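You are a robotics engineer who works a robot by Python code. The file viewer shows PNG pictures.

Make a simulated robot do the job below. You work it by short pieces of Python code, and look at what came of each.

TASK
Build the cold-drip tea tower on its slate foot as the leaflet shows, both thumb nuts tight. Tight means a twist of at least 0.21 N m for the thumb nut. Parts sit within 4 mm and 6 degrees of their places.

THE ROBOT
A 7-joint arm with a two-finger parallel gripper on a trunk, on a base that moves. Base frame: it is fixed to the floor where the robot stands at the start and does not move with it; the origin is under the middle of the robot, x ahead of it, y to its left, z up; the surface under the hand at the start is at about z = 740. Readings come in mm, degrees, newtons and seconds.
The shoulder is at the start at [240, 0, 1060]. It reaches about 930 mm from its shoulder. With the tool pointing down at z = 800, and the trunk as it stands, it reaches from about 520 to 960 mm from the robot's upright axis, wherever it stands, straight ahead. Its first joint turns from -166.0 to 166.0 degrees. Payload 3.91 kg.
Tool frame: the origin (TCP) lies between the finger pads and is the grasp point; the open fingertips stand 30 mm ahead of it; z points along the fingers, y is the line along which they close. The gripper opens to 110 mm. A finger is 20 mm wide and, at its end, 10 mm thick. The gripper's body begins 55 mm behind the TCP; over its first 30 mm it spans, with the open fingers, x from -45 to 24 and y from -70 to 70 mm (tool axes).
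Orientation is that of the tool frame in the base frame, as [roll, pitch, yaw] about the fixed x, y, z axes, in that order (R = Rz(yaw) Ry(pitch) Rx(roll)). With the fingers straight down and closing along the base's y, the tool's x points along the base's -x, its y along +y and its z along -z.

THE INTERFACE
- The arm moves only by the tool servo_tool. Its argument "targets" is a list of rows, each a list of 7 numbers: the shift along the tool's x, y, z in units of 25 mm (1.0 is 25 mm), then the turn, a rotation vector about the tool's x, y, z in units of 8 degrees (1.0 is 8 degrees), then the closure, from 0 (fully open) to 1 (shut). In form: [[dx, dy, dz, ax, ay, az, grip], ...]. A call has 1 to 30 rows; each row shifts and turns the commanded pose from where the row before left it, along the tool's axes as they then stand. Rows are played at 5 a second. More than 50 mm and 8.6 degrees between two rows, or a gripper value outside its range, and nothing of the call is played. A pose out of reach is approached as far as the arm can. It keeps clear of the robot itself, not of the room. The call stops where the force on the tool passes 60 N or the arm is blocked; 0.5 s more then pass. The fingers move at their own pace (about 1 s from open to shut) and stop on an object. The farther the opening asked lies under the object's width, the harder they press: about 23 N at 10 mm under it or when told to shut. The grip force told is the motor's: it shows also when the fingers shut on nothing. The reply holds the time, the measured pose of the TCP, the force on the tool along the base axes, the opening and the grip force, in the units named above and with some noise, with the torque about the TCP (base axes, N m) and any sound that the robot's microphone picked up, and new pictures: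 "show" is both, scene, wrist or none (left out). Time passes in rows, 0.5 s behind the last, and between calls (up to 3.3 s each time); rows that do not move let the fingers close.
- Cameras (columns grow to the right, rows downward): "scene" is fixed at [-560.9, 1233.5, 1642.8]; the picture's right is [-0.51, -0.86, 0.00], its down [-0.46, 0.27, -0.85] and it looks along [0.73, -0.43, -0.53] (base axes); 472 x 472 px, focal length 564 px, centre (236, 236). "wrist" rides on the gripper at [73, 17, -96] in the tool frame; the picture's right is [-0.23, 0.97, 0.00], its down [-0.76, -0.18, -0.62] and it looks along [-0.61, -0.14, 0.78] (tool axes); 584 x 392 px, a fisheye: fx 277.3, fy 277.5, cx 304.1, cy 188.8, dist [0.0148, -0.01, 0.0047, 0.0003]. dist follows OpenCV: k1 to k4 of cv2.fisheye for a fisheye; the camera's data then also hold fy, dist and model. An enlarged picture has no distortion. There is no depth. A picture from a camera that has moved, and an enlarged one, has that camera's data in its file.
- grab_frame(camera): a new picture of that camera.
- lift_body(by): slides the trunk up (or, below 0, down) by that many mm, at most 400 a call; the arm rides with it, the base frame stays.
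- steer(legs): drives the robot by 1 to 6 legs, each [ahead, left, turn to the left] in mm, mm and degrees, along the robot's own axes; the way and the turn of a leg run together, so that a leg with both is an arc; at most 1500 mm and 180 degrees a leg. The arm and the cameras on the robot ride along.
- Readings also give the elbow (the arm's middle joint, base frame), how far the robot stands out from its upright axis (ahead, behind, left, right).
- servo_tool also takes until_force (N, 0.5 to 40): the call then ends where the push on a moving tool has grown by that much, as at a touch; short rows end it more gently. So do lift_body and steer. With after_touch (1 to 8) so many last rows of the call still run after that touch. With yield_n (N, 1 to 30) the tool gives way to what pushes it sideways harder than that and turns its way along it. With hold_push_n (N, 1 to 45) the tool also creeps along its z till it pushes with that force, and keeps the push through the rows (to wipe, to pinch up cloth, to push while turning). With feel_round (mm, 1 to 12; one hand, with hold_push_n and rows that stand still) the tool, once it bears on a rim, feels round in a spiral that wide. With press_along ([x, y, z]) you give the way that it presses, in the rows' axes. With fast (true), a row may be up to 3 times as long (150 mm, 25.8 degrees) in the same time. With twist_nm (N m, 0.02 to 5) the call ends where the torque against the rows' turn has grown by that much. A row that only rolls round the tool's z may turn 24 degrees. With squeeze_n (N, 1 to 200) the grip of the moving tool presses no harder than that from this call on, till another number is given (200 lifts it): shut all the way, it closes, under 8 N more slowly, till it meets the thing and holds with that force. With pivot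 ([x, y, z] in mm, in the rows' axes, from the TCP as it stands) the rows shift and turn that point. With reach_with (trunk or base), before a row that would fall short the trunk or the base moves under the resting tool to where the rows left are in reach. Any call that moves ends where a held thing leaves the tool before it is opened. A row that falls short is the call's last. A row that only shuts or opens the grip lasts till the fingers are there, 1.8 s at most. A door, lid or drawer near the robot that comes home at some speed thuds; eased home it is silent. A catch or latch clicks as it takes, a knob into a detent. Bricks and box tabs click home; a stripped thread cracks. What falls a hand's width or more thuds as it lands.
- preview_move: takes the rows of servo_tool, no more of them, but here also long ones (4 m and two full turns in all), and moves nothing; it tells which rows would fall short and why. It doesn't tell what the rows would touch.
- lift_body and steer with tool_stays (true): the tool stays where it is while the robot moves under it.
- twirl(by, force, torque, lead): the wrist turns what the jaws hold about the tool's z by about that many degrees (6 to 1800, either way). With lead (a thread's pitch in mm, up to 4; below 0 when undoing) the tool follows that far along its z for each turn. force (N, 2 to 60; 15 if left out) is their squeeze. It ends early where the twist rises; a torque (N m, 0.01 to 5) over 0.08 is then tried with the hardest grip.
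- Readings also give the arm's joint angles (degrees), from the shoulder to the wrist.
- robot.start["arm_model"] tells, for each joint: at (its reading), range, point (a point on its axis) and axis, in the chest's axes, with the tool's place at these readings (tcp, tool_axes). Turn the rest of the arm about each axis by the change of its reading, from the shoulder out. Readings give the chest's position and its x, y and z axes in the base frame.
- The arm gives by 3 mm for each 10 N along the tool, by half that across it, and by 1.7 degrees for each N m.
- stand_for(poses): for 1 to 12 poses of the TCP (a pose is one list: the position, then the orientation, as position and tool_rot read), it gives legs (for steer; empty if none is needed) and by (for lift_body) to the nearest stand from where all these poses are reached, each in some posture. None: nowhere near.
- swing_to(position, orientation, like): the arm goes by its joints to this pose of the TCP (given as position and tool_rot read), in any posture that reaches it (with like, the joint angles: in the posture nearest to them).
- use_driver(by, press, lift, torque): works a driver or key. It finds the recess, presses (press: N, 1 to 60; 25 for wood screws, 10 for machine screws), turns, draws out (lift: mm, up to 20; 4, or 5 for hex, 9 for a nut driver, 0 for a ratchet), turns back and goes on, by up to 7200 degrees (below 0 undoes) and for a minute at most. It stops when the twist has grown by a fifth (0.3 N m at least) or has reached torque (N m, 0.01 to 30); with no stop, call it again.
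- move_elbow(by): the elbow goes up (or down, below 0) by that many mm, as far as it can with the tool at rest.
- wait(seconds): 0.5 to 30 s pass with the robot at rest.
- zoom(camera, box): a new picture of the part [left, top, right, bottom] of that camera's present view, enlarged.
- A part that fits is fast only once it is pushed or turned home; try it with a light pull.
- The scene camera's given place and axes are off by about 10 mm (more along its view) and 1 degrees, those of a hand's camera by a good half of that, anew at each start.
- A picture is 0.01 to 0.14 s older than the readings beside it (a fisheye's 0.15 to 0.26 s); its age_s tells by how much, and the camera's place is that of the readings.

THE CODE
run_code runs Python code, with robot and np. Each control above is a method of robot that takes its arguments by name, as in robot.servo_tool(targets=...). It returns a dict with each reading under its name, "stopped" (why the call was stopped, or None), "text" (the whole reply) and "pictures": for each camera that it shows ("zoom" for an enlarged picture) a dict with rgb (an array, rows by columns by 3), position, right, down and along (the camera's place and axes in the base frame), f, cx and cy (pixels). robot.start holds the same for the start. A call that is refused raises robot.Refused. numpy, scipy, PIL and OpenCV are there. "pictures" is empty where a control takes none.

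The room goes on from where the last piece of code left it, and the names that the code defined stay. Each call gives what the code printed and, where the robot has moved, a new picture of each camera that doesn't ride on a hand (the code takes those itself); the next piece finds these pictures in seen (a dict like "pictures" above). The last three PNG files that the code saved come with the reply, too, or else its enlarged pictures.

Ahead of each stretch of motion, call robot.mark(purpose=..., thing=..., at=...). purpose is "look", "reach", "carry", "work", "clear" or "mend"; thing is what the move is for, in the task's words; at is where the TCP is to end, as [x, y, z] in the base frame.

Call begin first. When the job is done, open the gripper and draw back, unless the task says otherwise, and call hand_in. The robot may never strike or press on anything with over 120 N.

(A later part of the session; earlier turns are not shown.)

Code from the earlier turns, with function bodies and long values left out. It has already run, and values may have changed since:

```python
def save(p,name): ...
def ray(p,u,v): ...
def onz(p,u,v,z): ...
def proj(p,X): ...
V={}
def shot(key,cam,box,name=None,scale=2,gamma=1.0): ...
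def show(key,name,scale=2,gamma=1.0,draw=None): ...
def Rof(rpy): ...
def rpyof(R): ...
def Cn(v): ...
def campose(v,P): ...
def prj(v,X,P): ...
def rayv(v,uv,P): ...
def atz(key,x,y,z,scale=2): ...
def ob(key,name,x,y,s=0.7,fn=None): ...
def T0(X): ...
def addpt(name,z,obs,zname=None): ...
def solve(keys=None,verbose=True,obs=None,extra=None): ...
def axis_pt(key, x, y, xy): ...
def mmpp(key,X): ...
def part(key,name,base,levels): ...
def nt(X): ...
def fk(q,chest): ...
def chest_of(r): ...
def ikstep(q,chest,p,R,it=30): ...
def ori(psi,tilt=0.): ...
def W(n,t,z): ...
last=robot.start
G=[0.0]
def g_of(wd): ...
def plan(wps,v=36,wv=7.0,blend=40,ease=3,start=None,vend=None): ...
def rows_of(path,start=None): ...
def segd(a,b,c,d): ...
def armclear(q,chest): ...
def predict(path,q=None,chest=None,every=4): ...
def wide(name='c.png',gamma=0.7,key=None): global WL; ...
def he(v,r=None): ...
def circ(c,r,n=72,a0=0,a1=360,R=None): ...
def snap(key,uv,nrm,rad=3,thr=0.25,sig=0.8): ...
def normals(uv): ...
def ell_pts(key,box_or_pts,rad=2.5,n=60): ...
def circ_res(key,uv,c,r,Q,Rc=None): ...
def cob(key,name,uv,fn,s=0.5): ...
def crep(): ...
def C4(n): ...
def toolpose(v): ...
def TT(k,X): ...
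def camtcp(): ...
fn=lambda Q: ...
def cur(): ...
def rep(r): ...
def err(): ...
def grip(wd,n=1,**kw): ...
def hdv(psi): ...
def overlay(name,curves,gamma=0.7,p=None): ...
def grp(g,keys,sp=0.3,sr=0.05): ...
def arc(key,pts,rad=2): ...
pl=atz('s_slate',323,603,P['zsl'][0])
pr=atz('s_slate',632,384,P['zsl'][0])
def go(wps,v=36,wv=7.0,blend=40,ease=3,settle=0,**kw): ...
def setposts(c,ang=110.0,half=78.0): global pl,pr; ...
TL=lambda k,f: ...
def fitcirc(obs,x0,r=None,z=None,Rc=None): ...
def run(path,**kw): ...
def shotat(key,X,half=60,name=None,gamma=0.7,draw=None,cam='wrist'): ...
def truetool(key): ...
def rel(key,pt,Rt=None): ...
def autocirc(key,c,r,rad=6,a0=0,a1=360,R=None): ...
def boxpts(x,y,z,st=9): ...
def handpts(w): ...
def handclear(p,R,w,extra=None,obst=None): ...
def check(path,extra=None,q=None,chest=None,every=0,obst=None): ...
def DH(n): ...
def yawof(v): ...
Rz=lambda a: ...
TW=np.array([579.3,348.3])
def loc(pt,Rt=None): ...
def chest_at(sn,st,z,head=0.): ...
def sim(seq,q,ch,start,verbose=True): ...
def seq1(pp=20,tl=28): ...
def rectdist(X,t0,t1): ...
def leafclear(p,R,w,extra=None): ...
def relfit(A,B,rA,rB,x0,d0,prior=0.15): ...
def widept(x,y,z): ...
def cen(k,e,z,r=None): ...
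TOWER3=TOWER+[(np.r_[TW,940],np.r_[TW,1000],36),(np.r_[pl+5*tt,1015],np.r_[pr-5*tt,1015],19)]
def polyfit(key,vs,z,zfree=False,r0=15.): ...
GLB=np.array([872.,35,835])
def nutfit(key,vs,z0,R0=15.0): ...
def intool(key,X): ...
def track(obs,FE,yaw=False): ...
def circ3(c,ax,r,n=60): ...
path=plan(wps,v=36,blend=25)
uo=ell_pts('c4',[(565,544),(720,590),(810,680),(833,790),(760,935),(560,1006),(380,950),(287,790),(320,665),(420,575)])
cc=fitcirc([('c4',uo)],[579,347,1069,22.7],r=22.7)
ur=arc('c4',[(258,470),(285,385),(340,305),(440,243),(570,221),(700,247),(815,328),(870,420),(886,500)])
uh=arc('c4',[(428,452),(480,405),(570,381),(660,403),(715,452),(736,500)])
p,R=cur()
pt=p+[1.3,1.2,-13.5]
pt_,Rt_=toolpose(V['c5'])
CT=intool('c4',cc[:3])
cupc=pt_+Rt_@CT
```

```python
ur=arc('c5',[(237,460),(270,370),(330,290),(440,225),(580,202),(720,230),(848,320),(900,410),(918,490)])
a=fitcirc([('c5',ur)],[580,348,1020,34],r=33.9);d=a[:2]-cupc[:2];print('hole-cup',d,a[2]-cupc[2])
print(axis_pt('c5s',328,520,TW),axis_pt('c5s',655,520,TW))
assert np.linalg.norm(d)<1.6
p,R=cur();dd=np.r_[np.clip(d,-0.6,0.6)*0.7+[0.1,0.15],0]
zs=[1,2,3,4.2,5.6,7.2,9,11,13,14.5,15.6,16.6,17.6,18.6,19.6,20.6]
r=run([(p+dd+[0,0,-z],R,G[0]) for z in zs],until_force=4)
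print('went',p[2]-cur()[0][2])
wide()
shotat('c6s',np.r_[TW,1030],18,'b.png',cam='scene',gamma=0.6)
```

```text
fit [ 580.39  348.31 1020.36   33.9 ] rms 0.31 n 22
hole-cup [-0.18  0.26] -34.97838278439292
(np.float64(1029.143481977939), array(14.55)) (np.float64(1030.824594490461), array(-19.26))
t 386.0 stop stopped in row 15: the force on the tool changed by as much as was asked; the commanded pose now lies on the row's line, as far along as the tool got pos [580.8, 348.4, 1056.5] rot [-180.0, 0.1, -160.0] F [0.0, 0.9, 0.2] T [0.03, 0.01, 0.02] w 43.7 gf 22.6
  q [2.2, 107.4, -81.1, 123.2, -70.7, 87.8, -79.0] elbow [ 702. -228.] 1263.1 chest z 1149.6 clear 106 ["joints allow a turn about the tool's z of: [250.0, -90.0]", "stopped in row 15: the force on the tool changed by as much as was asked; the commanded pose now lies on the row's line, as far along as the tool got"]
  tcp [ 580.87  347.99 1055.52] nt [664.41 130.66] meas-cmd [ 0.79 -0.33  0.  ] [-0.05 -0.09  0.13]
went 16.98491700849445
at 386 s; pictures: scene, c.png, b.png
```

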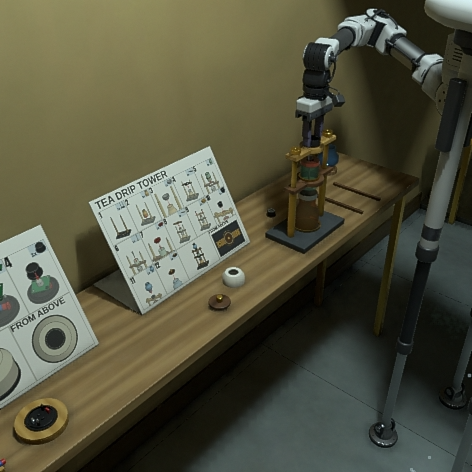

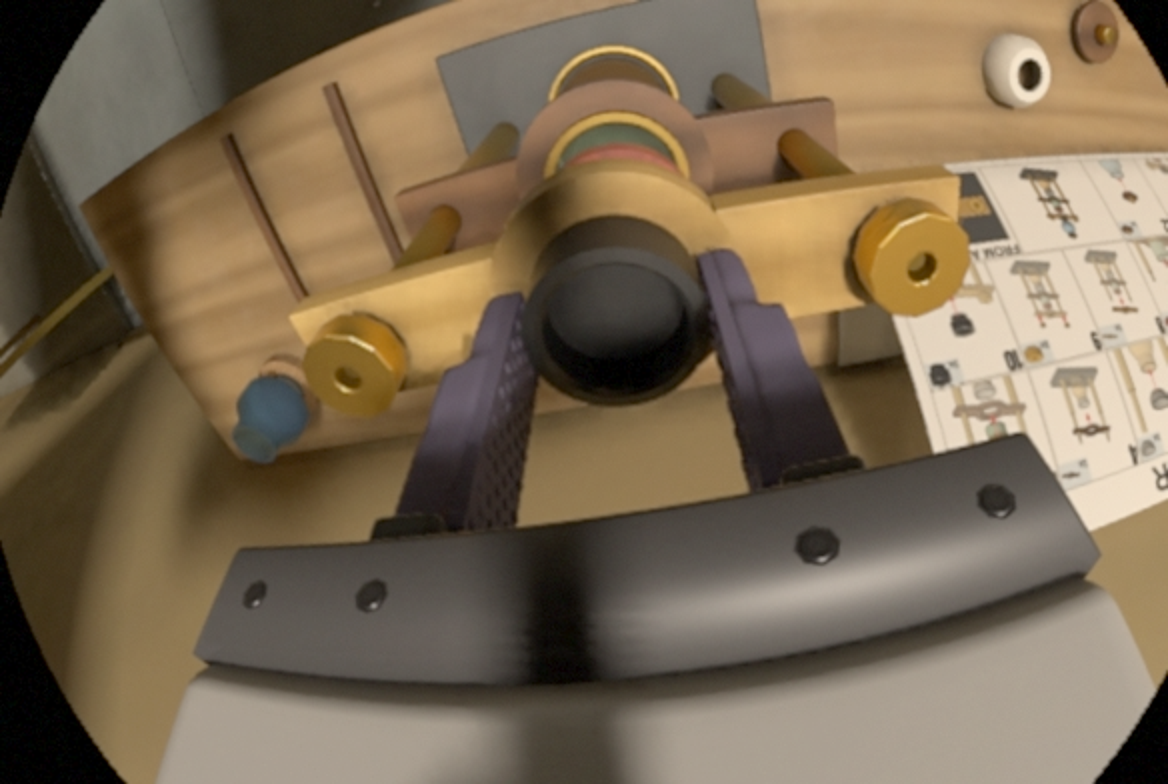

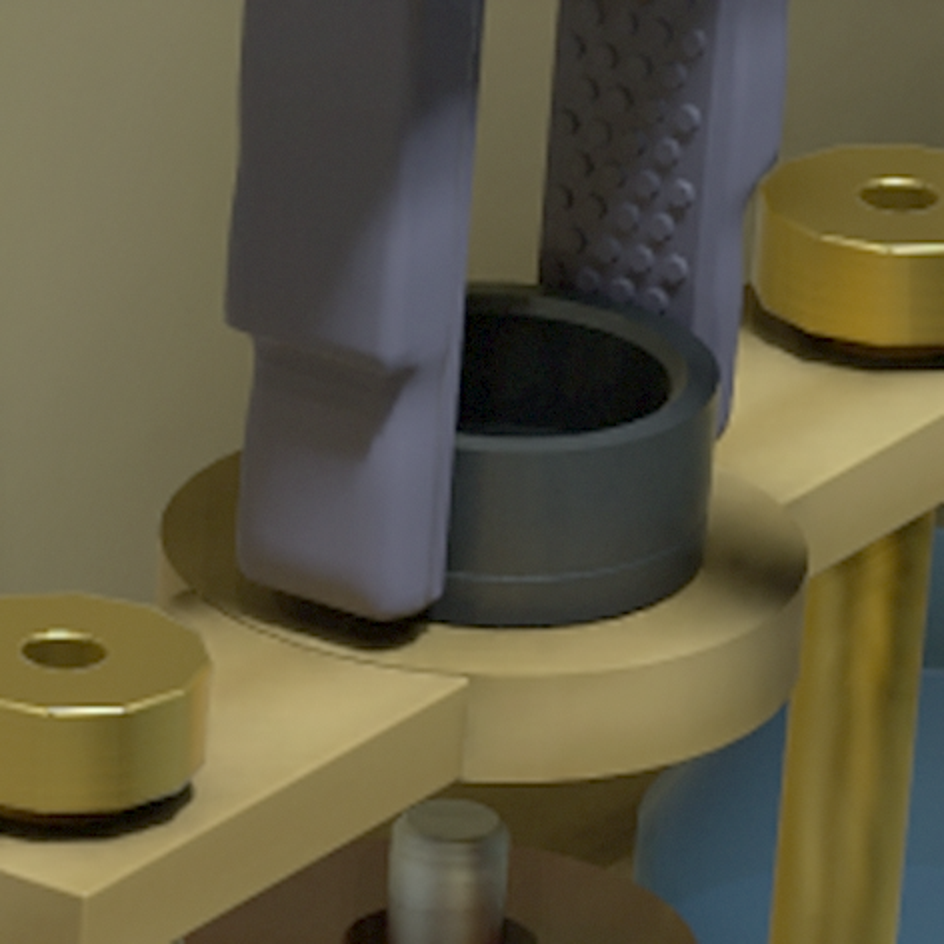

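```python
gx=np.array([873.,41])
for uv in [(613,255),(611,290),(608,335),(635,370),(662,415),(666,432),(662,480),(657,520),(648,545),(600,585),(550,620),(276,425),(279,395),(276,445)]:
    print(uv,np.round(axis_pt('gls',*uv,gx),1))
show('glba','a.png',gamma=0.6)
wide(None)
shotat('gl2',np.r_[GLB[:2],790],32,'c.png',gamma=0.6)
shotat('cR',np.r_[pr,1036],34,None);shotat('cL',np.r_[pl,1036],40,None);shotat('cC',np.r_[TW,1039],70,None)
```

```text
(613, 255) [837.6 -23.4]
(611, 290) [830.3 -23.6]
(608, 335) [820.8 -23.8]
(635, 370) [813.9 -29.6]
(662, 415) [804.9 -35.6]
(666, 432) [801.3 -36.7]
(662, 480) [791.1 -36.8]
(657, 520) [782.5 -36.6]
(648, 545) [777.  -35.3]
(600, 585) [767.6 -26.7]
(550, 620) [759.2 -17.6]
(276, 425) [797.7  38.9]
(279, 395) [804.1  38.7]
(276, 445) [793.4  38.6]
at 386 s; pictures: a.png, c.png
```

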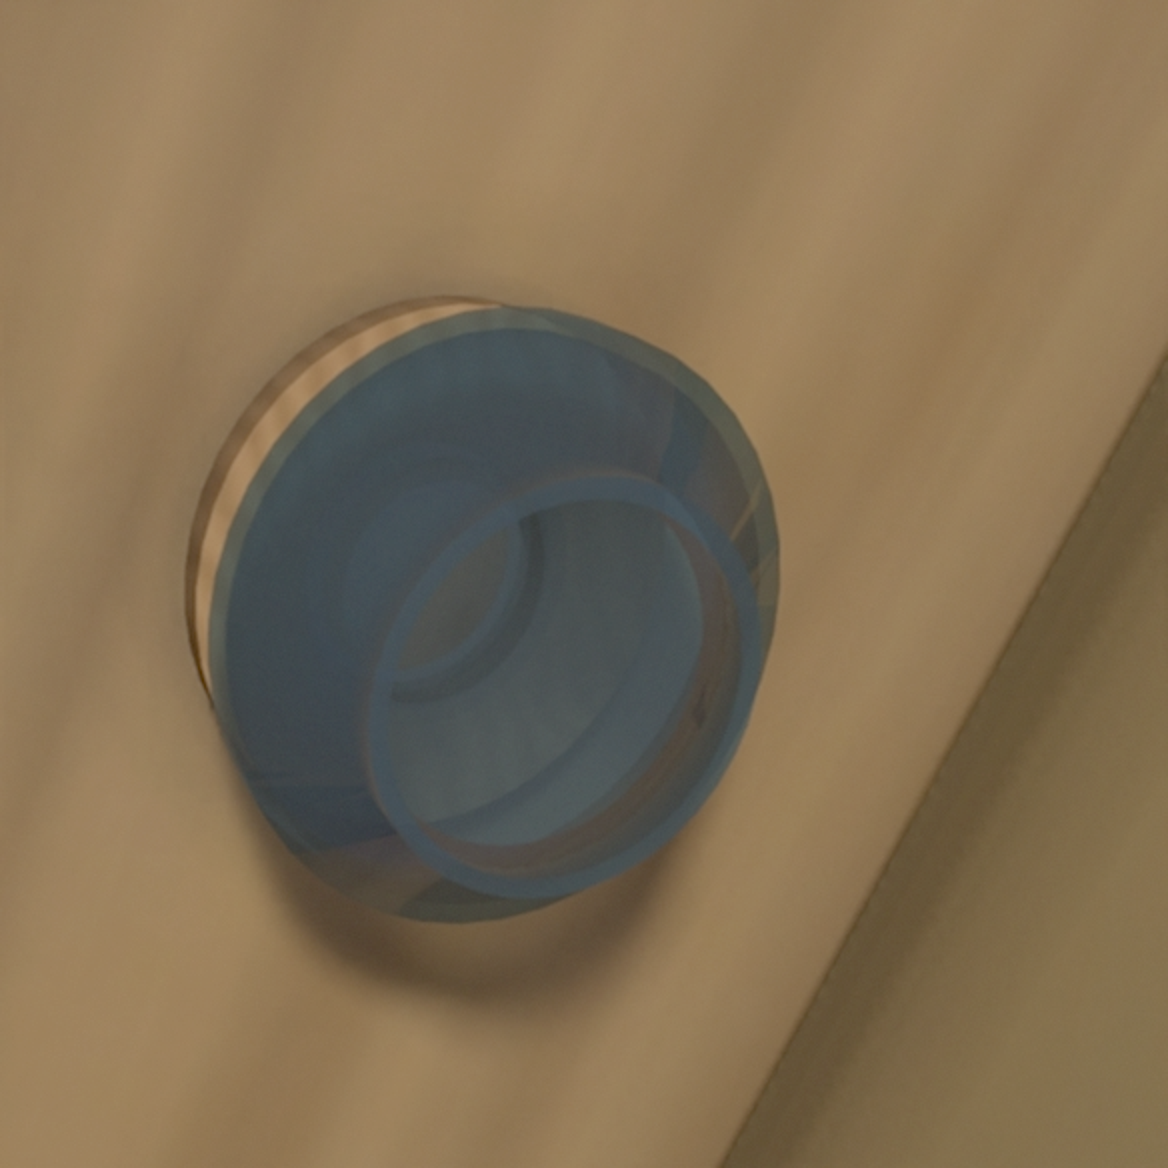

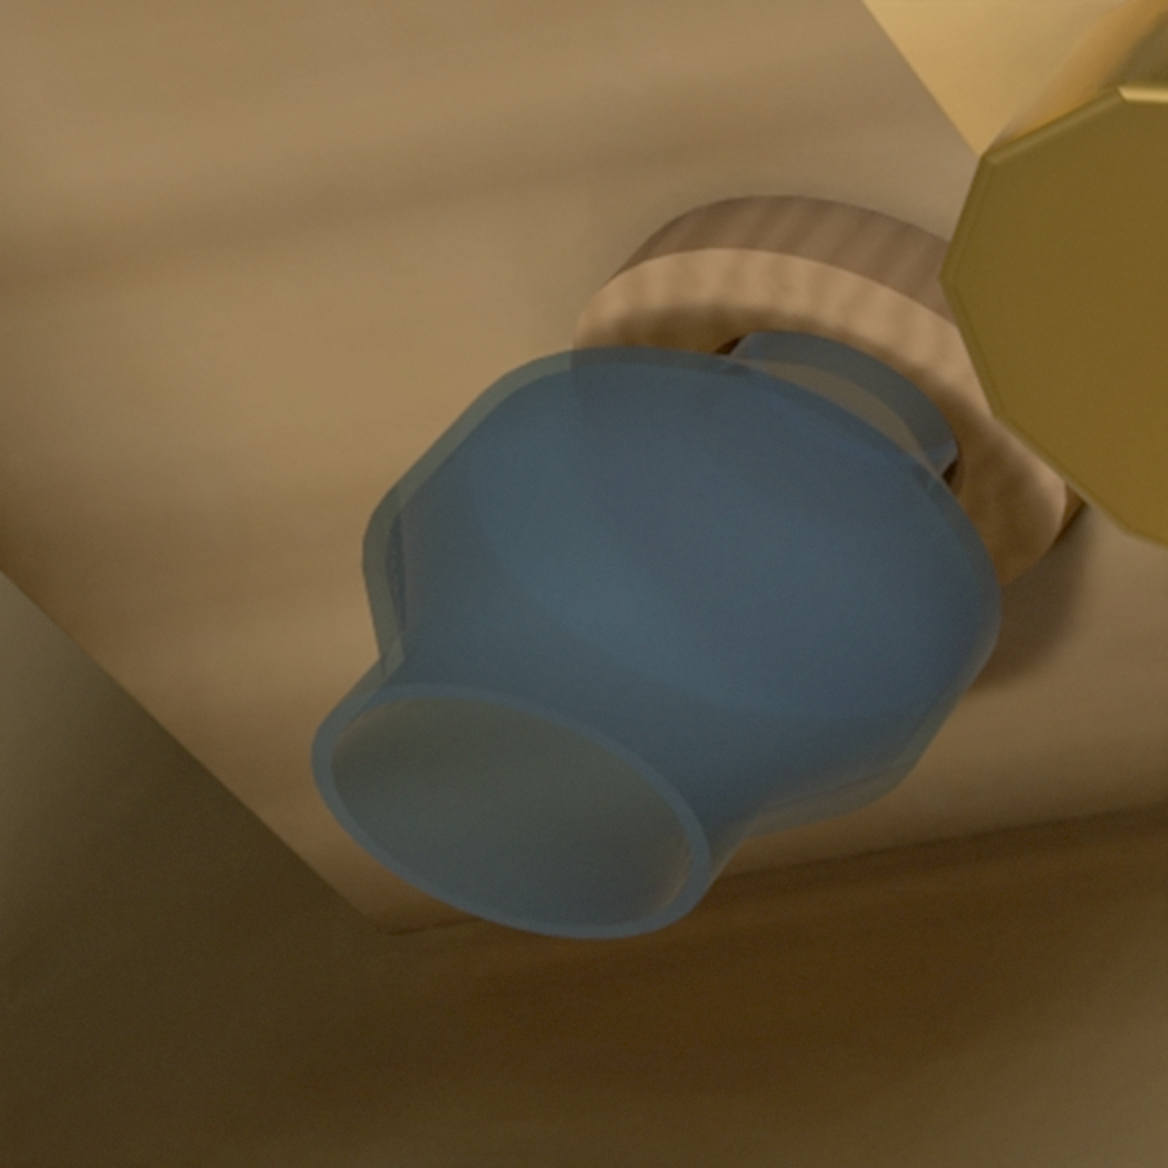

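```python
u1=ell_pts('glba',[(600,474),(700,515),(762,640),(735,765),(640,865),(530,899),(420,860),(370,740),(410,605),(505,510)])
u2=ell_pts('gl2',[(430,684),(560,712),(670,785),(712,865),(680,920),(590,939),(460,910),(350,835),(312,760),(345,705)])
g=fitcirc([('glba',u1),('gl2',u2)],[872,38,835,25]);fitcirc([('gl2',u2)],[872,38,835,25],z=835);fitcirc([('glba',u1)],[872,38,835,25],z=835)
GLB=np.array([872.,39,835])
TOWER4=list(TOWER3)+[(np.r_[pr,1025],np.r_[pr,1026],15),(np.r_[pl,1025],np.r_[pl,1026],15),(np.r_[TW,1020],np.r_[TW,1022],24)]
OBST=TOWER4
p,R=cur();G0=G[0];G[0]=g_of(62)
for ps in(20,0):
    wps=[(p+[0,0,48],R,66),(W(720,-20,1105),ori(ps),80),(W(820,-230,980),ori(ps),96),(np.r_[GLB[:2],920],ori(ps),96),(np.r_[GLB[:2],885],ori(ps),96)]
    path=plan(wps,v=36,blend=28,ease=2);print(ps)
    q=check(path,every=4);print('wall',[int(leafclear(p_,R_,96)) for p_,R_,g_ in path[-5:]])
    gx_=np.r_[circ(np.array([0,0,66.]),17,16),circ(np.array([0,0,25.]),38,16)]
    st=(np.r_[GLB[:2],806],ori(ps));q,_=sim([('down',[st])],q,chest_of(last),path[-1][:2])
    path2=plan([(st[0]+[0,0,70],ori(ps)),(W(745,-70,1120),ori(20)),(W(668,105,1140),ori(20)),(np.r_[TW,1132],ori(20)),(np.r_[TW,1122],ori(20))],v=32,blend=28,start=st)
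    check(path2,extra=gx_,q=q,every=4)
G[0]=G0
```

```text
fit [874.59  36.41 833.65  25.16] rms 7.39 n 112
   fit [877.03  40.07 835.    25.14] rms 0.34 n 57
   fit [873.87  36.24 835.    25.06] rms 0.25 n 55
20
rows 19 hand clear [  0  22  29  29  43  44  52  65  82 104 128 155 183 210 231 245 256 260 260]
0 nt [664. 131.] 1064 q [  2. 108. -80. 123. -70.  88. -79.] elbow [ 701. -228.] 1266 clear 105 err 0.000
4 nt [694.  49.] 1104 q [ 17. 107. -72. 124. -66.  95. -90.] elbow [ 665. -309.] 1265 clear 153 err 0.000
8 nt [743. -69.] 1076 q [  34.   99.  -73.  125.  -72.   98. -108.] elbow [ 605. -398.] 1219 clear 173 err 0.000
12 nt [ 795. -177.] 1012 q [  45.   92.  -81.  119.  -84.   97. -127.] elbow [ 553. -442.] 1170 clear 225 err 0.000
16 nt [ 832. -256.] 918 q [  49.   85.  -91.  109.  -94.   91. -141.] elbow [ 529. -453.] 1121 clear 272 err 0.000
18 nt [ 834. -259.] 885 q [  50.   83.  -94.  108.  -98.   88. -142.] elbow [ 528. -452.] 1105 clear 266 err 0.000
min clear 105
wall [70, 62, 57, 56, 56]
down       q [  49.   78. -101.  104. -105.   83. -143.] elbow [ 528. -444.] 1066 minclear 258 err 0.000 lim j6 27
rows 23 hand clear [256 256 258 252 235 215 197 182 171 158 142 128 117 107  89  64  43  30  30  29  22  19  14]
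0 nt [ 834. -259.] 811 q [  49.   78. -101.  105. -104.   83. -143.] elbow [ 528. -445.] 1069 clear 258 err 0.000
4 nt [ 823. -236.] 905 q [  49.   84.  -92.  112.  -96.   90. -138.] elbow [ 532. -451.] 1113 clear 247 err 0.000
8 nt [ 789. -163.] 1000 q [  44.   91.  -82.  120.  -85.   97. -124.] elbow [ 559. -439.] 1159 clear 207 err 0.000
12 nt [754. -90.] 1094 q [  36.   99.  -70.  122.  -72.  102. -111.] elbow [ 597. -405.] 1216 clear 202 err 0.000
16 nt [709.  12.] 1129 q [ 22. 106. -68. 123. -64.  99. -95.] elbow [ 648. -337.] 1262 clear 183 err 0.000
20 nt [665. 120.] 1134 q [  5. 112. -72. 119. -62.  94. -82.] elbow [ 686. -239.] 1295 clear 175 err 0.000
22 nt [663. 131.] 1122 q [  3. 112. -74. 119. -63.  93. -81.] elbow [ 691. -227.] 1293 clear 163 err 0.000
min clear 163
0
rows 19 hand clear [  0  22  29  30  46  50  63  78  95 118 136 148 165 186 206 220 232 235 235]
0 nt [664. 131.] 1064 q [  2. 108. -80. 123. -70.  88. -79.] elbow [ 701. -228.] 1266 clear 105 err 0.000
4 nt [694.  49.] 1104 q [ 17. 109. -73. 124. -65.  93. -80.] elbow [ 661. -309.] 1275 clear 153 err 0.000
8 nt [743. -69.] 1076 q [ 35. 103. -75. 125. -71.  95. -89.] elbow [ 598. -398.] 1238 clear 173 err 0.000
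12 nt [ 795. -177.] 1012 q [  46.   96.  -83.  119.  -82.   94. -107.] elbow [ 550. -442.] 1189 clear 225 err 0.000
16 nt [ 832. -256.] 918 q [  49.   89.  -93.  109.  -92.   88. -121.] elbow [ 530. -454.] 1139 clear 272 err 0.000
18 nt [ 834. -259.] 885 q [  49.   86.  -96.  108.  -95.   85. -122.] elbow [ 530. -453.] 1122 clear 266 err 0.000
min clear 105
wall [60, 52, 46, 45, 45]
down       q [  48.   81. -103.  104. -103.   80. -123.] elbow [ 533. -446.] 1082 minclear 258 err 0.000 lim j6 30
rows 23 hand clear [231 231 233 228 212 194 178 165 157 153 145 130 118 107  89  64  43  30  30  29  22  19  14]
0 nt [ 834. -259.] 811 q [  49.   81. -103.  105. -102.   80. -123.] elbow [ 532. -447.] 1085 clear 258 err 0.000
4 nt [ 823. -236.] 905 q [  49.   88.  -94.  112.  -94.   87. -120.] elbow [ 534. -452.] 1132 clear 247 err 0.000
8 nt [ 789. -163.] 1000 q [  45.   94.  -84.  120.  -83.   93. -115.] elbow [ 556. -439.] 1179 clear 207 err 0.000
12 nt [754. -90.] 1094 q [  37.  101.  -72.  122.  -70.   99. -110.] elbow [ 591. -405.] 1232 clear 202 err 0.000
16 nt [709.  12.] 1129 q [ 23. 108. -69. 123. -63.  97. -96.] elbow [ 640. -338.] 1276 clear 183 err 0.000
20 nt [665. 120.] 1134 q [  6. 115. -73. 119. -60.  92. -83.] elbow [ 679. -240.] 1309 clear 175 err 0.000
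22 nt [663. 131.] 1122 q [  3. 114. -75. 119. -62.  91. -82.] elbow [ 684. -229.] 1306 clear 163 err 0.000
min clear 163
at 386 s; pictures: none, as the robot has not moved
```

```python
GLB=np.array([874.,39,835])
p,R=cur()
robot.mark(purpose='clear',thing='black cup',at=[float(p[0]),float(p[1]),1104.])
r=grip(60,2)
shotat('cs0',np.r_[TW,1030],18,None,cam='scene')
robot.mark(purpose='reach',thing='blue globe',at=[874.,39.,806.])
wps=[(p+[0,0,48],R,62),(W(720,-20,1105),ori(20),80),(W(820,-230,980),ori(20),98),(np.r_[GLB[:2],920],ori(20),98),(np.r_[GLB[:2],885],ori(20),98)]
r=go(wps,v=36,blend=24,ease=2.5,settle=2)
wide()
shotat('g2',np.r_[GLB[:2],818],100,'a.png',gamma=0.6)
shotat('cs1',np.r_[TW,1030],22,'b.png',cam='scene',gamma=0.6)
```

```text
t 387.1 stop None pos [580.8, 348.4, 1056.5] rot [-180.0, 0.1, -160.0] F [-0.2, -0.2, 0.8] T [-0.01, -0.01, 0.0] w 59.9 gf 0.0
  q [2.2, 107.4, -81.1, 123.2, -70.7, 87.8, -79.0] elbow [ 702. -228.] 1263.1 chest z 1149.6 clear 96 ['mean force: [-0.23, 0.0, -0.03]', "joints allow a turn about the tool's z of: [250.0, -90.0]"]
  tcp [ 580.86  347.89 1055.5 ] nt [664.36 130.56] meas-cmd [ 0.78 -0.44 -0.01] [-0.06 -0.09  0.12]
t 391.5 stop None pos [875.7, 39.4, 883.7] rot [-180.0, 0.2, -160.1] F [0.2, -0.2, 0.6] T [0.0, -0.02, 0.01] w 97.8 gf 0.0
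  q [49.1, 83.9, -94.5, 107.1, -97.3, 87.3, -142.4] elbow [ 530. -453.] 1109.1 chest z 1149.6 clear 267 ['mean force: [0.01, 0.05, -0.18]', "joints allow a turn about the tool's z of: [320.0, -30.0]"]
  tcp [874.67  39.26 885.08] nt [ 836.25 -259.35] meas-cmd [0.67 0.26 0.08] [ 0.14 -0.19 -0.07]
at 391 s; pictures: scene, c.png, a.png, b.png
```

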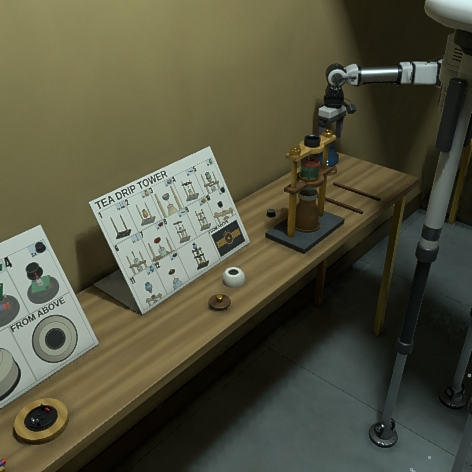

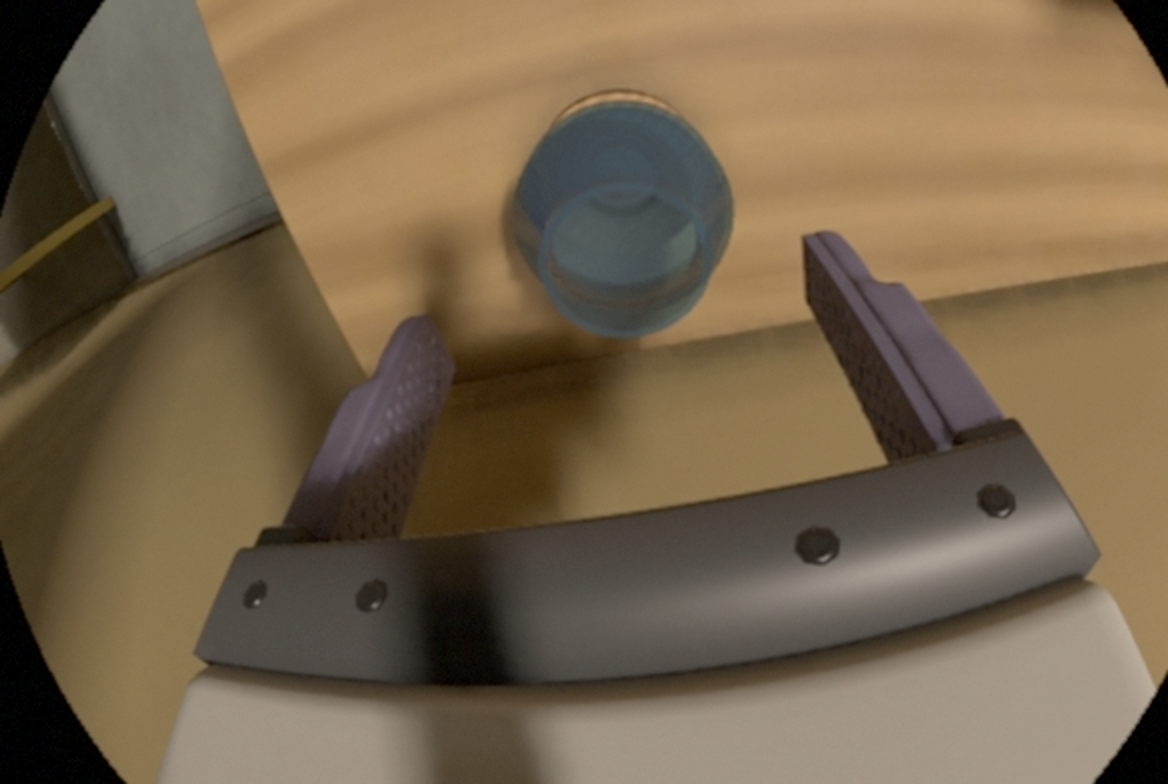

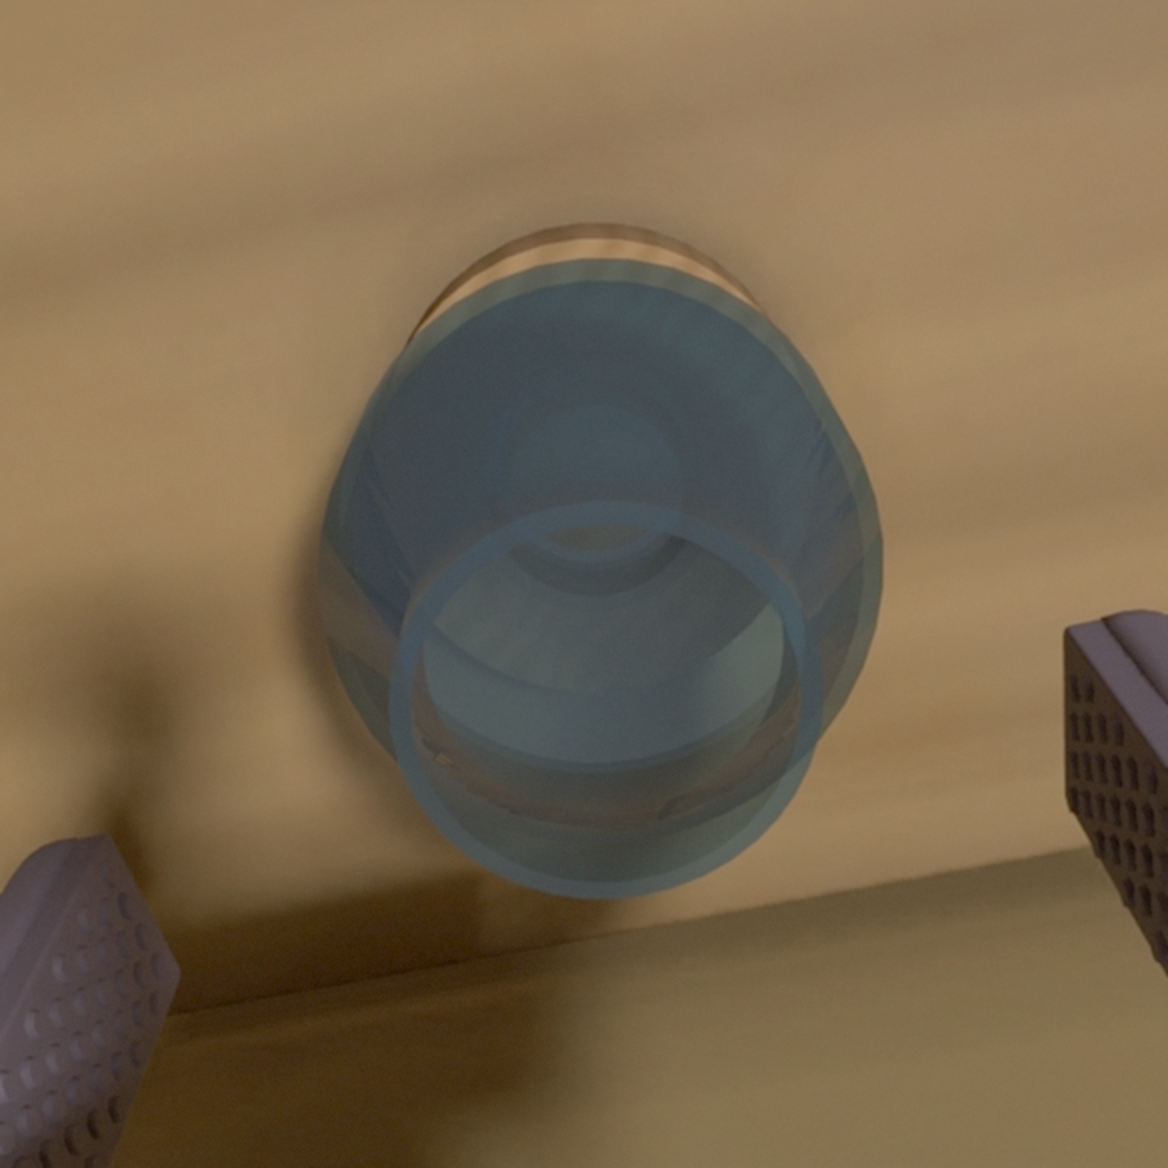

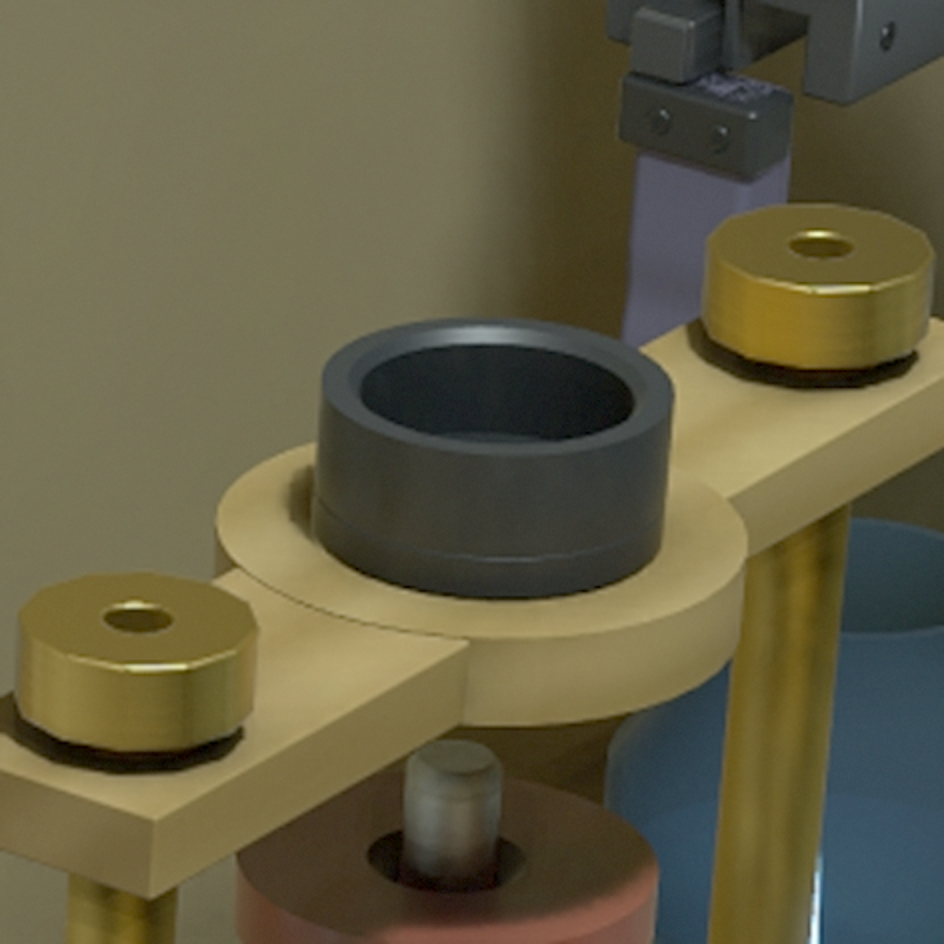

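```python
u3=ell_pts('g2',[(610,500),(740,540),(805,615),(824,700),(775,820),(610,899),(470,860),(390,710),(420,605),(500,530)])
for z in (833,834,835,836): fitcirc([('g2',u3)],[874,39,z,25],z=z)
g=fitcirc([('g2',u3)],[874,39,835,25],r=25.0);print(intool('g2',g[:3]))
ub=arc('g2',[(420,335),(470,293),(540,266),(610,258),(690,276),(760,313),(795,350)])
for z in (779,781,783): fitcirc([('g2',ub)],[874,39,z,38],z=z)
ut=arc('g2',[(322,540),(320,590),(335,660),(365,720),(392,757)]);ut2=arc('g2',[(878,510),(884,570),(872,640),(845,705),(825,730)])
for z in (798,800,802): fitcirc([('g2',np.r_[ut,ut2])],[874,39,z,38],z=z)
us=ell_pts('cs1',[(500,317),(620,341),(676,400),(620,442),(500,455),(380,430),(321,380),(380,331)])
CS=fitcirc([('cs1',us)],[579,348,1039,22.7],z=1039.5)
```

```text
fit [874.83  42.18 833.    25.62] rms 0.27 n 58
   fit [874.32  42.09 834.    25.44] rms 0.27 n 58
   fit [873.82  42.   835.    25.27] rms 0.27 n 58
   fit [873.32  41.91 836.    25.09] rms 0.27 n 58
   fit [873.05  41.86 836.52  25.  ] rms 0.27 n 58
[ 0.82  2.94 48.56]
   fit [873.81  42.14 779.    38.18] rms 0.22 n 28
   fit [873.08  42.01 781.    37.8 ] rms 0.22 n 28
   fit [872.36  41.87 783.    37.41] rms 0.22 n 28
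   fit [875.03  42.32 798.    38.88] rms 0.15 n 60
   fit [874.21  42.17 800.    38.45] rms 0.15 n 60
   fit [873.4   42.02 802.    38.01] rms 0.15 n 60
   fit [ 582.    342.9  1039.5    22.46] rms 0.36 n 57
at 391 s; pictures: none, as the robot has not moved
```

```python
GLB=np.array([873.3,42.0,836.])
pt,Rt=loc(np.r_[GLB[:2],806.],ori(20));print(pt,cur()[0])
r=go([(pt+[0,0,52],Rt,98),(pt+[0,0,28],Rt,96)],v=20,blend=10,ease=1.5)
r=go([(pt,Rt,92)],v=6,ease=1,settle=2,until_force=4)
wide()
shotat('g3',np.r_[GLB[:2],812],150,'a.png',gamma=0.6)
```

```text
[872.63  41.74 805.92] [874.  39. 885.]
t 393.2 stop None pos [874.2, 41.1, 833.4] rot [-179.7, -0.2, -160.1] F [1.0, -0.4, 0.5] T [0.01, 0.02, 0.0] w 96.4 gf 0.1
  q [48.4, 79.6, -99.0, 104.9, -102.5, 84.5, -142.7] elbow [ 535. -445.] 1082.9 chest z 1152.1 clear 257 ["joints allow a turn about the tool's z of: [330.0, -30.0]"]
  tcp [874.19  43.5  833.06] nt [ 837.24 -255.2 ] meas-cmd [ 1.56  1.75 -0.87] [-0.11 -0.04 -0.24]
t 395.0 stop None pos [873.4, 42.2, 804.2] rot [-179.7, -0.2, -160.1] F [0.1, 0.2, -0.1] T [0.01, 0.01, 0.02] w 92.9 gf 0.1
  q [48.1, 77.9, -101.6, 103.5, -104.7, 82.2, -143.0] elbow [ 533. -439.] 1068.6 chest z 1152.1 clear 256 ['mean force: [0.23, -0.01, 0.0]', "joints allow a turn about the tool's z of: [330.0, -30.0]"]
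  tcp [872.47  42.64 805.65] nt [ 835.34 -255.42] meas-cmd [-0.16  0.9  -0.27] [-0.15 -0.03 -0.15]
at 395 s; pictures: scene, c.png, a.png
```

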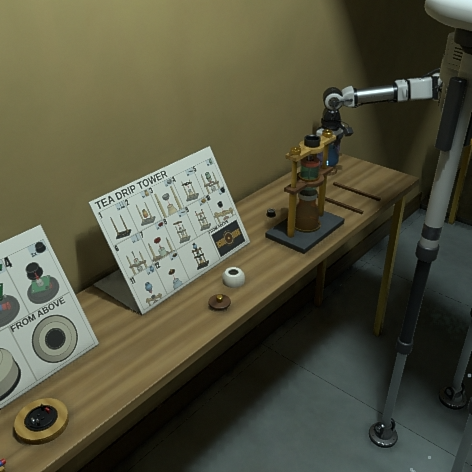

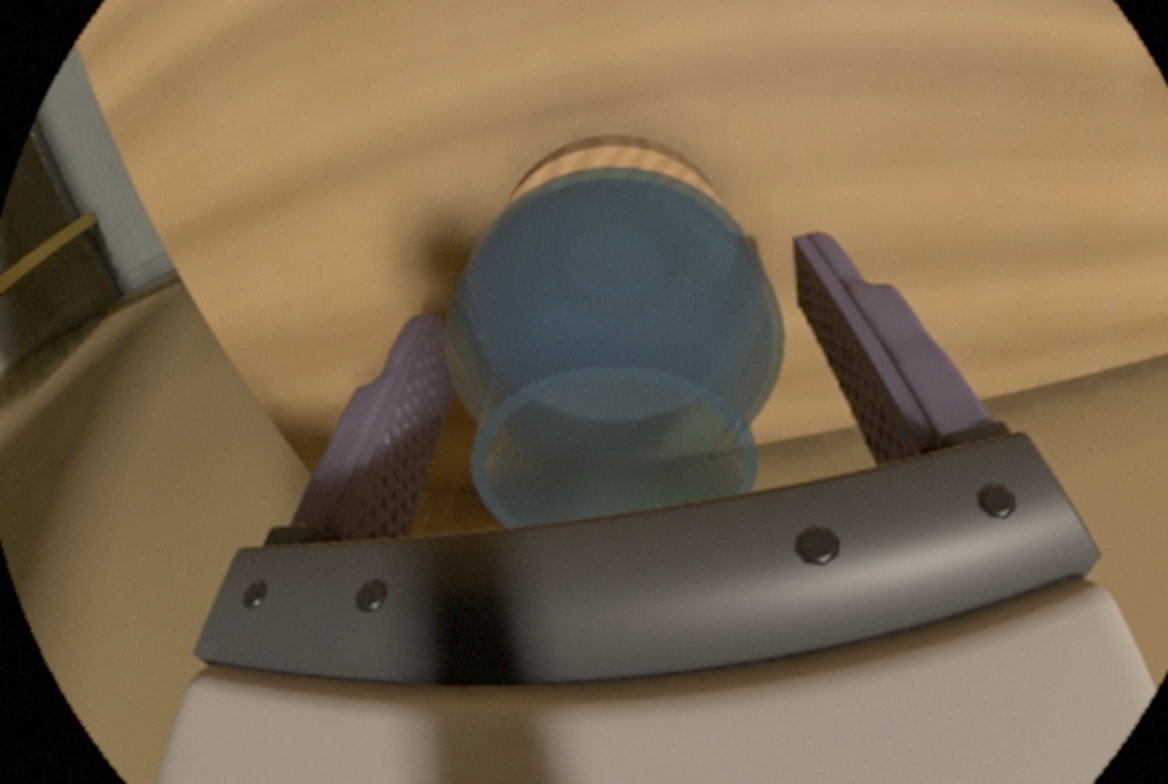

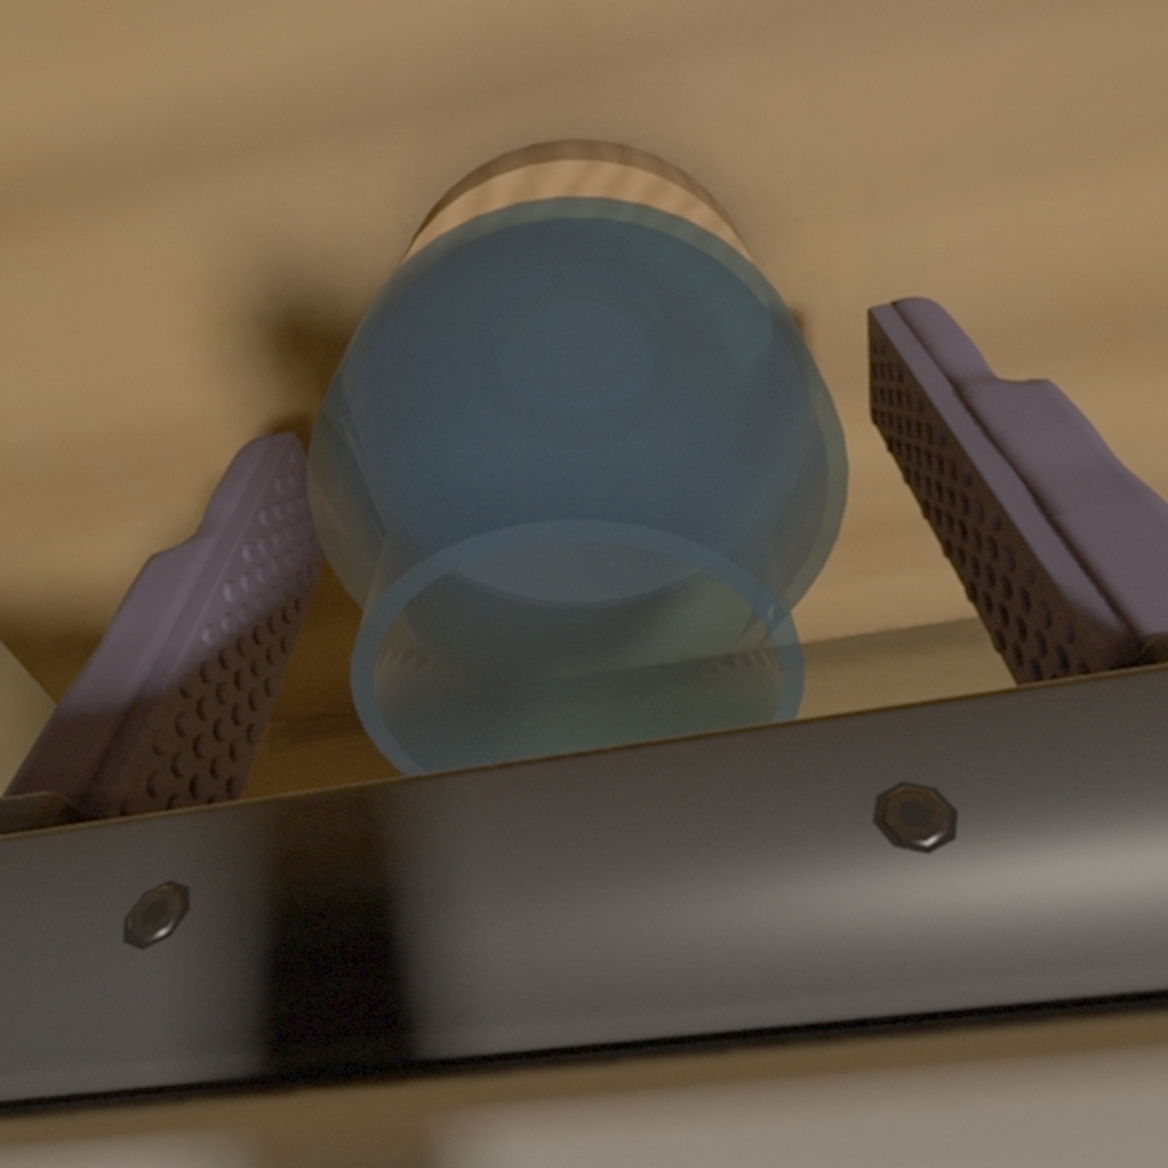

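```python
u4=arc('g3',[(400,771),(362,725),(351,680),(368,615),(420,563),(500,529),(580,519),(670,535),(745,574),(790,630),(804,685),(797,718)])
g=fitcirc([('g3',u4)],[873,42,836,25.1],r=25.1);o=intool('g3',g[:3]);print(o)
assert abs(o[0])<2 and abs(o[1])<1.8
p1,R=cur();p1=p1+R@[0,np.clip(o[1],-1,1)*0.7,0]
r=run([(p1,R,g_of(82)),(p1,R,g_of(75)),(p1,R,g_of(69)),(p1,R,g_of(66)),(p1,R,g_of(66)),(p1,R,g_of(66))])
wide()
shotat('g4',np.r_[GLB[:2],812],125,'a.png',gamma=0.6)
```

```text
fit [872.67  41.8  835.74  25.1 ] rms 0.13 n 26
[  0.24  -0.96 -30.09]
t 397.0 stop None pos [873.5, 42.1, 804.2] rot [-179.7, -0.2, -160.1] F [0.6, -0.2, 0.0] T [-0.01, 0.0, -0.02] w 76.1 gf 22.5
  q [48.1, 77.9, -101.6, 103.5, -104.7, 82.2, -143.0] elbow [ 533. -439.] 1068.6 chest z 1152.1 clear 256 ['mean force: [0.01, -0.41, 0.11]', "joints allow a turn about the tool's z of: [330.0, -30.0]"]
  tcp [872.57  42.56 805.65] nt [ 835.4  -255.53] meas-cmd [-0.29  1.45 -0.27] [-0.13 -0.03 -0.15]
at 397 s; pictures: scene, c.png, a.png
```

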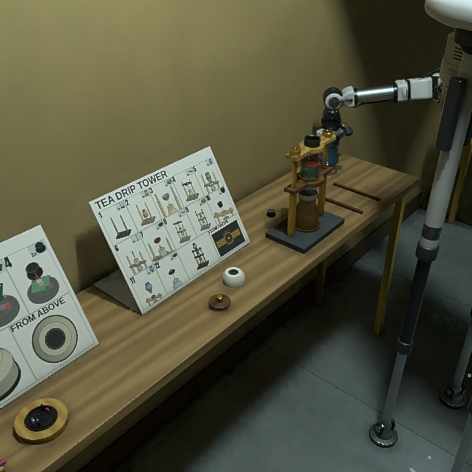

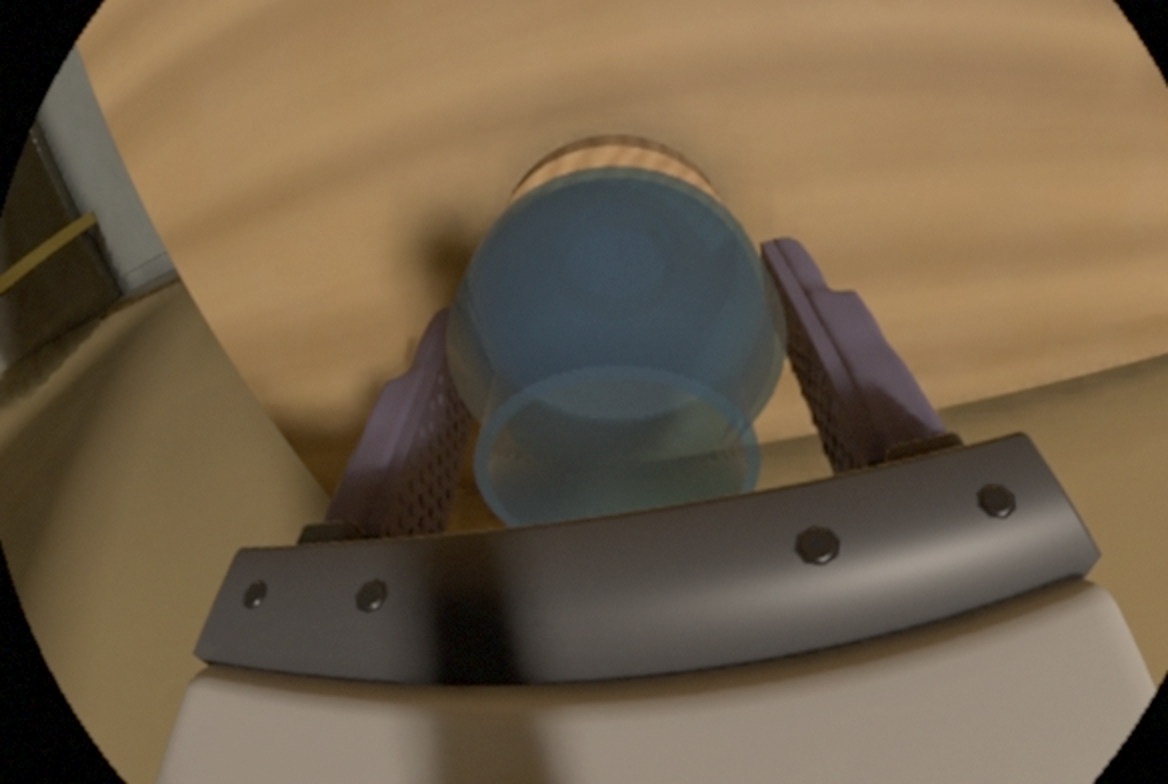

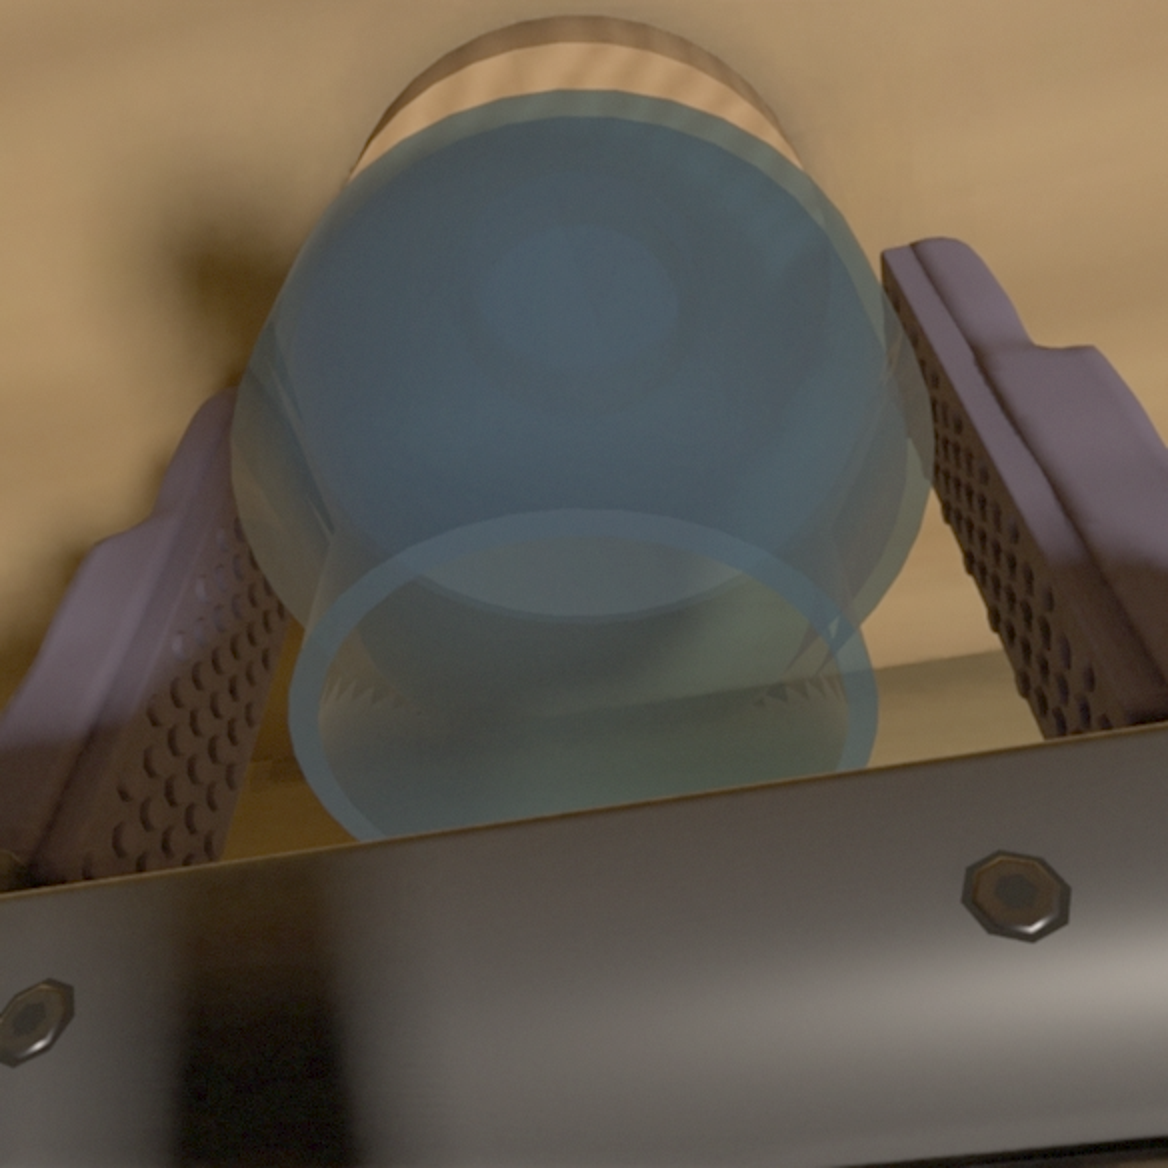

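```python
robot.mark(purpose='carry',thing='blue globe',at=[580.,348.,1091.])
p,R=cur()
r=run([(p+[0,0,z],R,G[0]) for z in (2,6,12,20,30,38,42)])
wide()
shotat('g5s',np.array([873,41,800.]),26,'b.png',cam='scene',gamma=0.6)
```

```text
t 398.8 stop None pos [873.2, 41.6, 848.4] rot [-179.7, -0.2, -160.1] F [0.6, -0.5, -1.3] T [0.03, 0.03, 0.01] w 76.1 gf 23.1
  q [48.5, 81.3, -98.1, 105.8, -100.8, 85.0, -142.2] elbow [ 534. -446.] 1093.6 chest z 1152.0 clear 258 ["joints allow a turn about the tool's z of: [320.0, -30.0]"]
  tcp [873.11  41.6  847.94] nt [ 835.58 -256.62] meas-cmd [0.25 0.49 0.01] [-0.14 -0.18 -0.12]
at 399 s; pictures: scene, c.png, b.png
```

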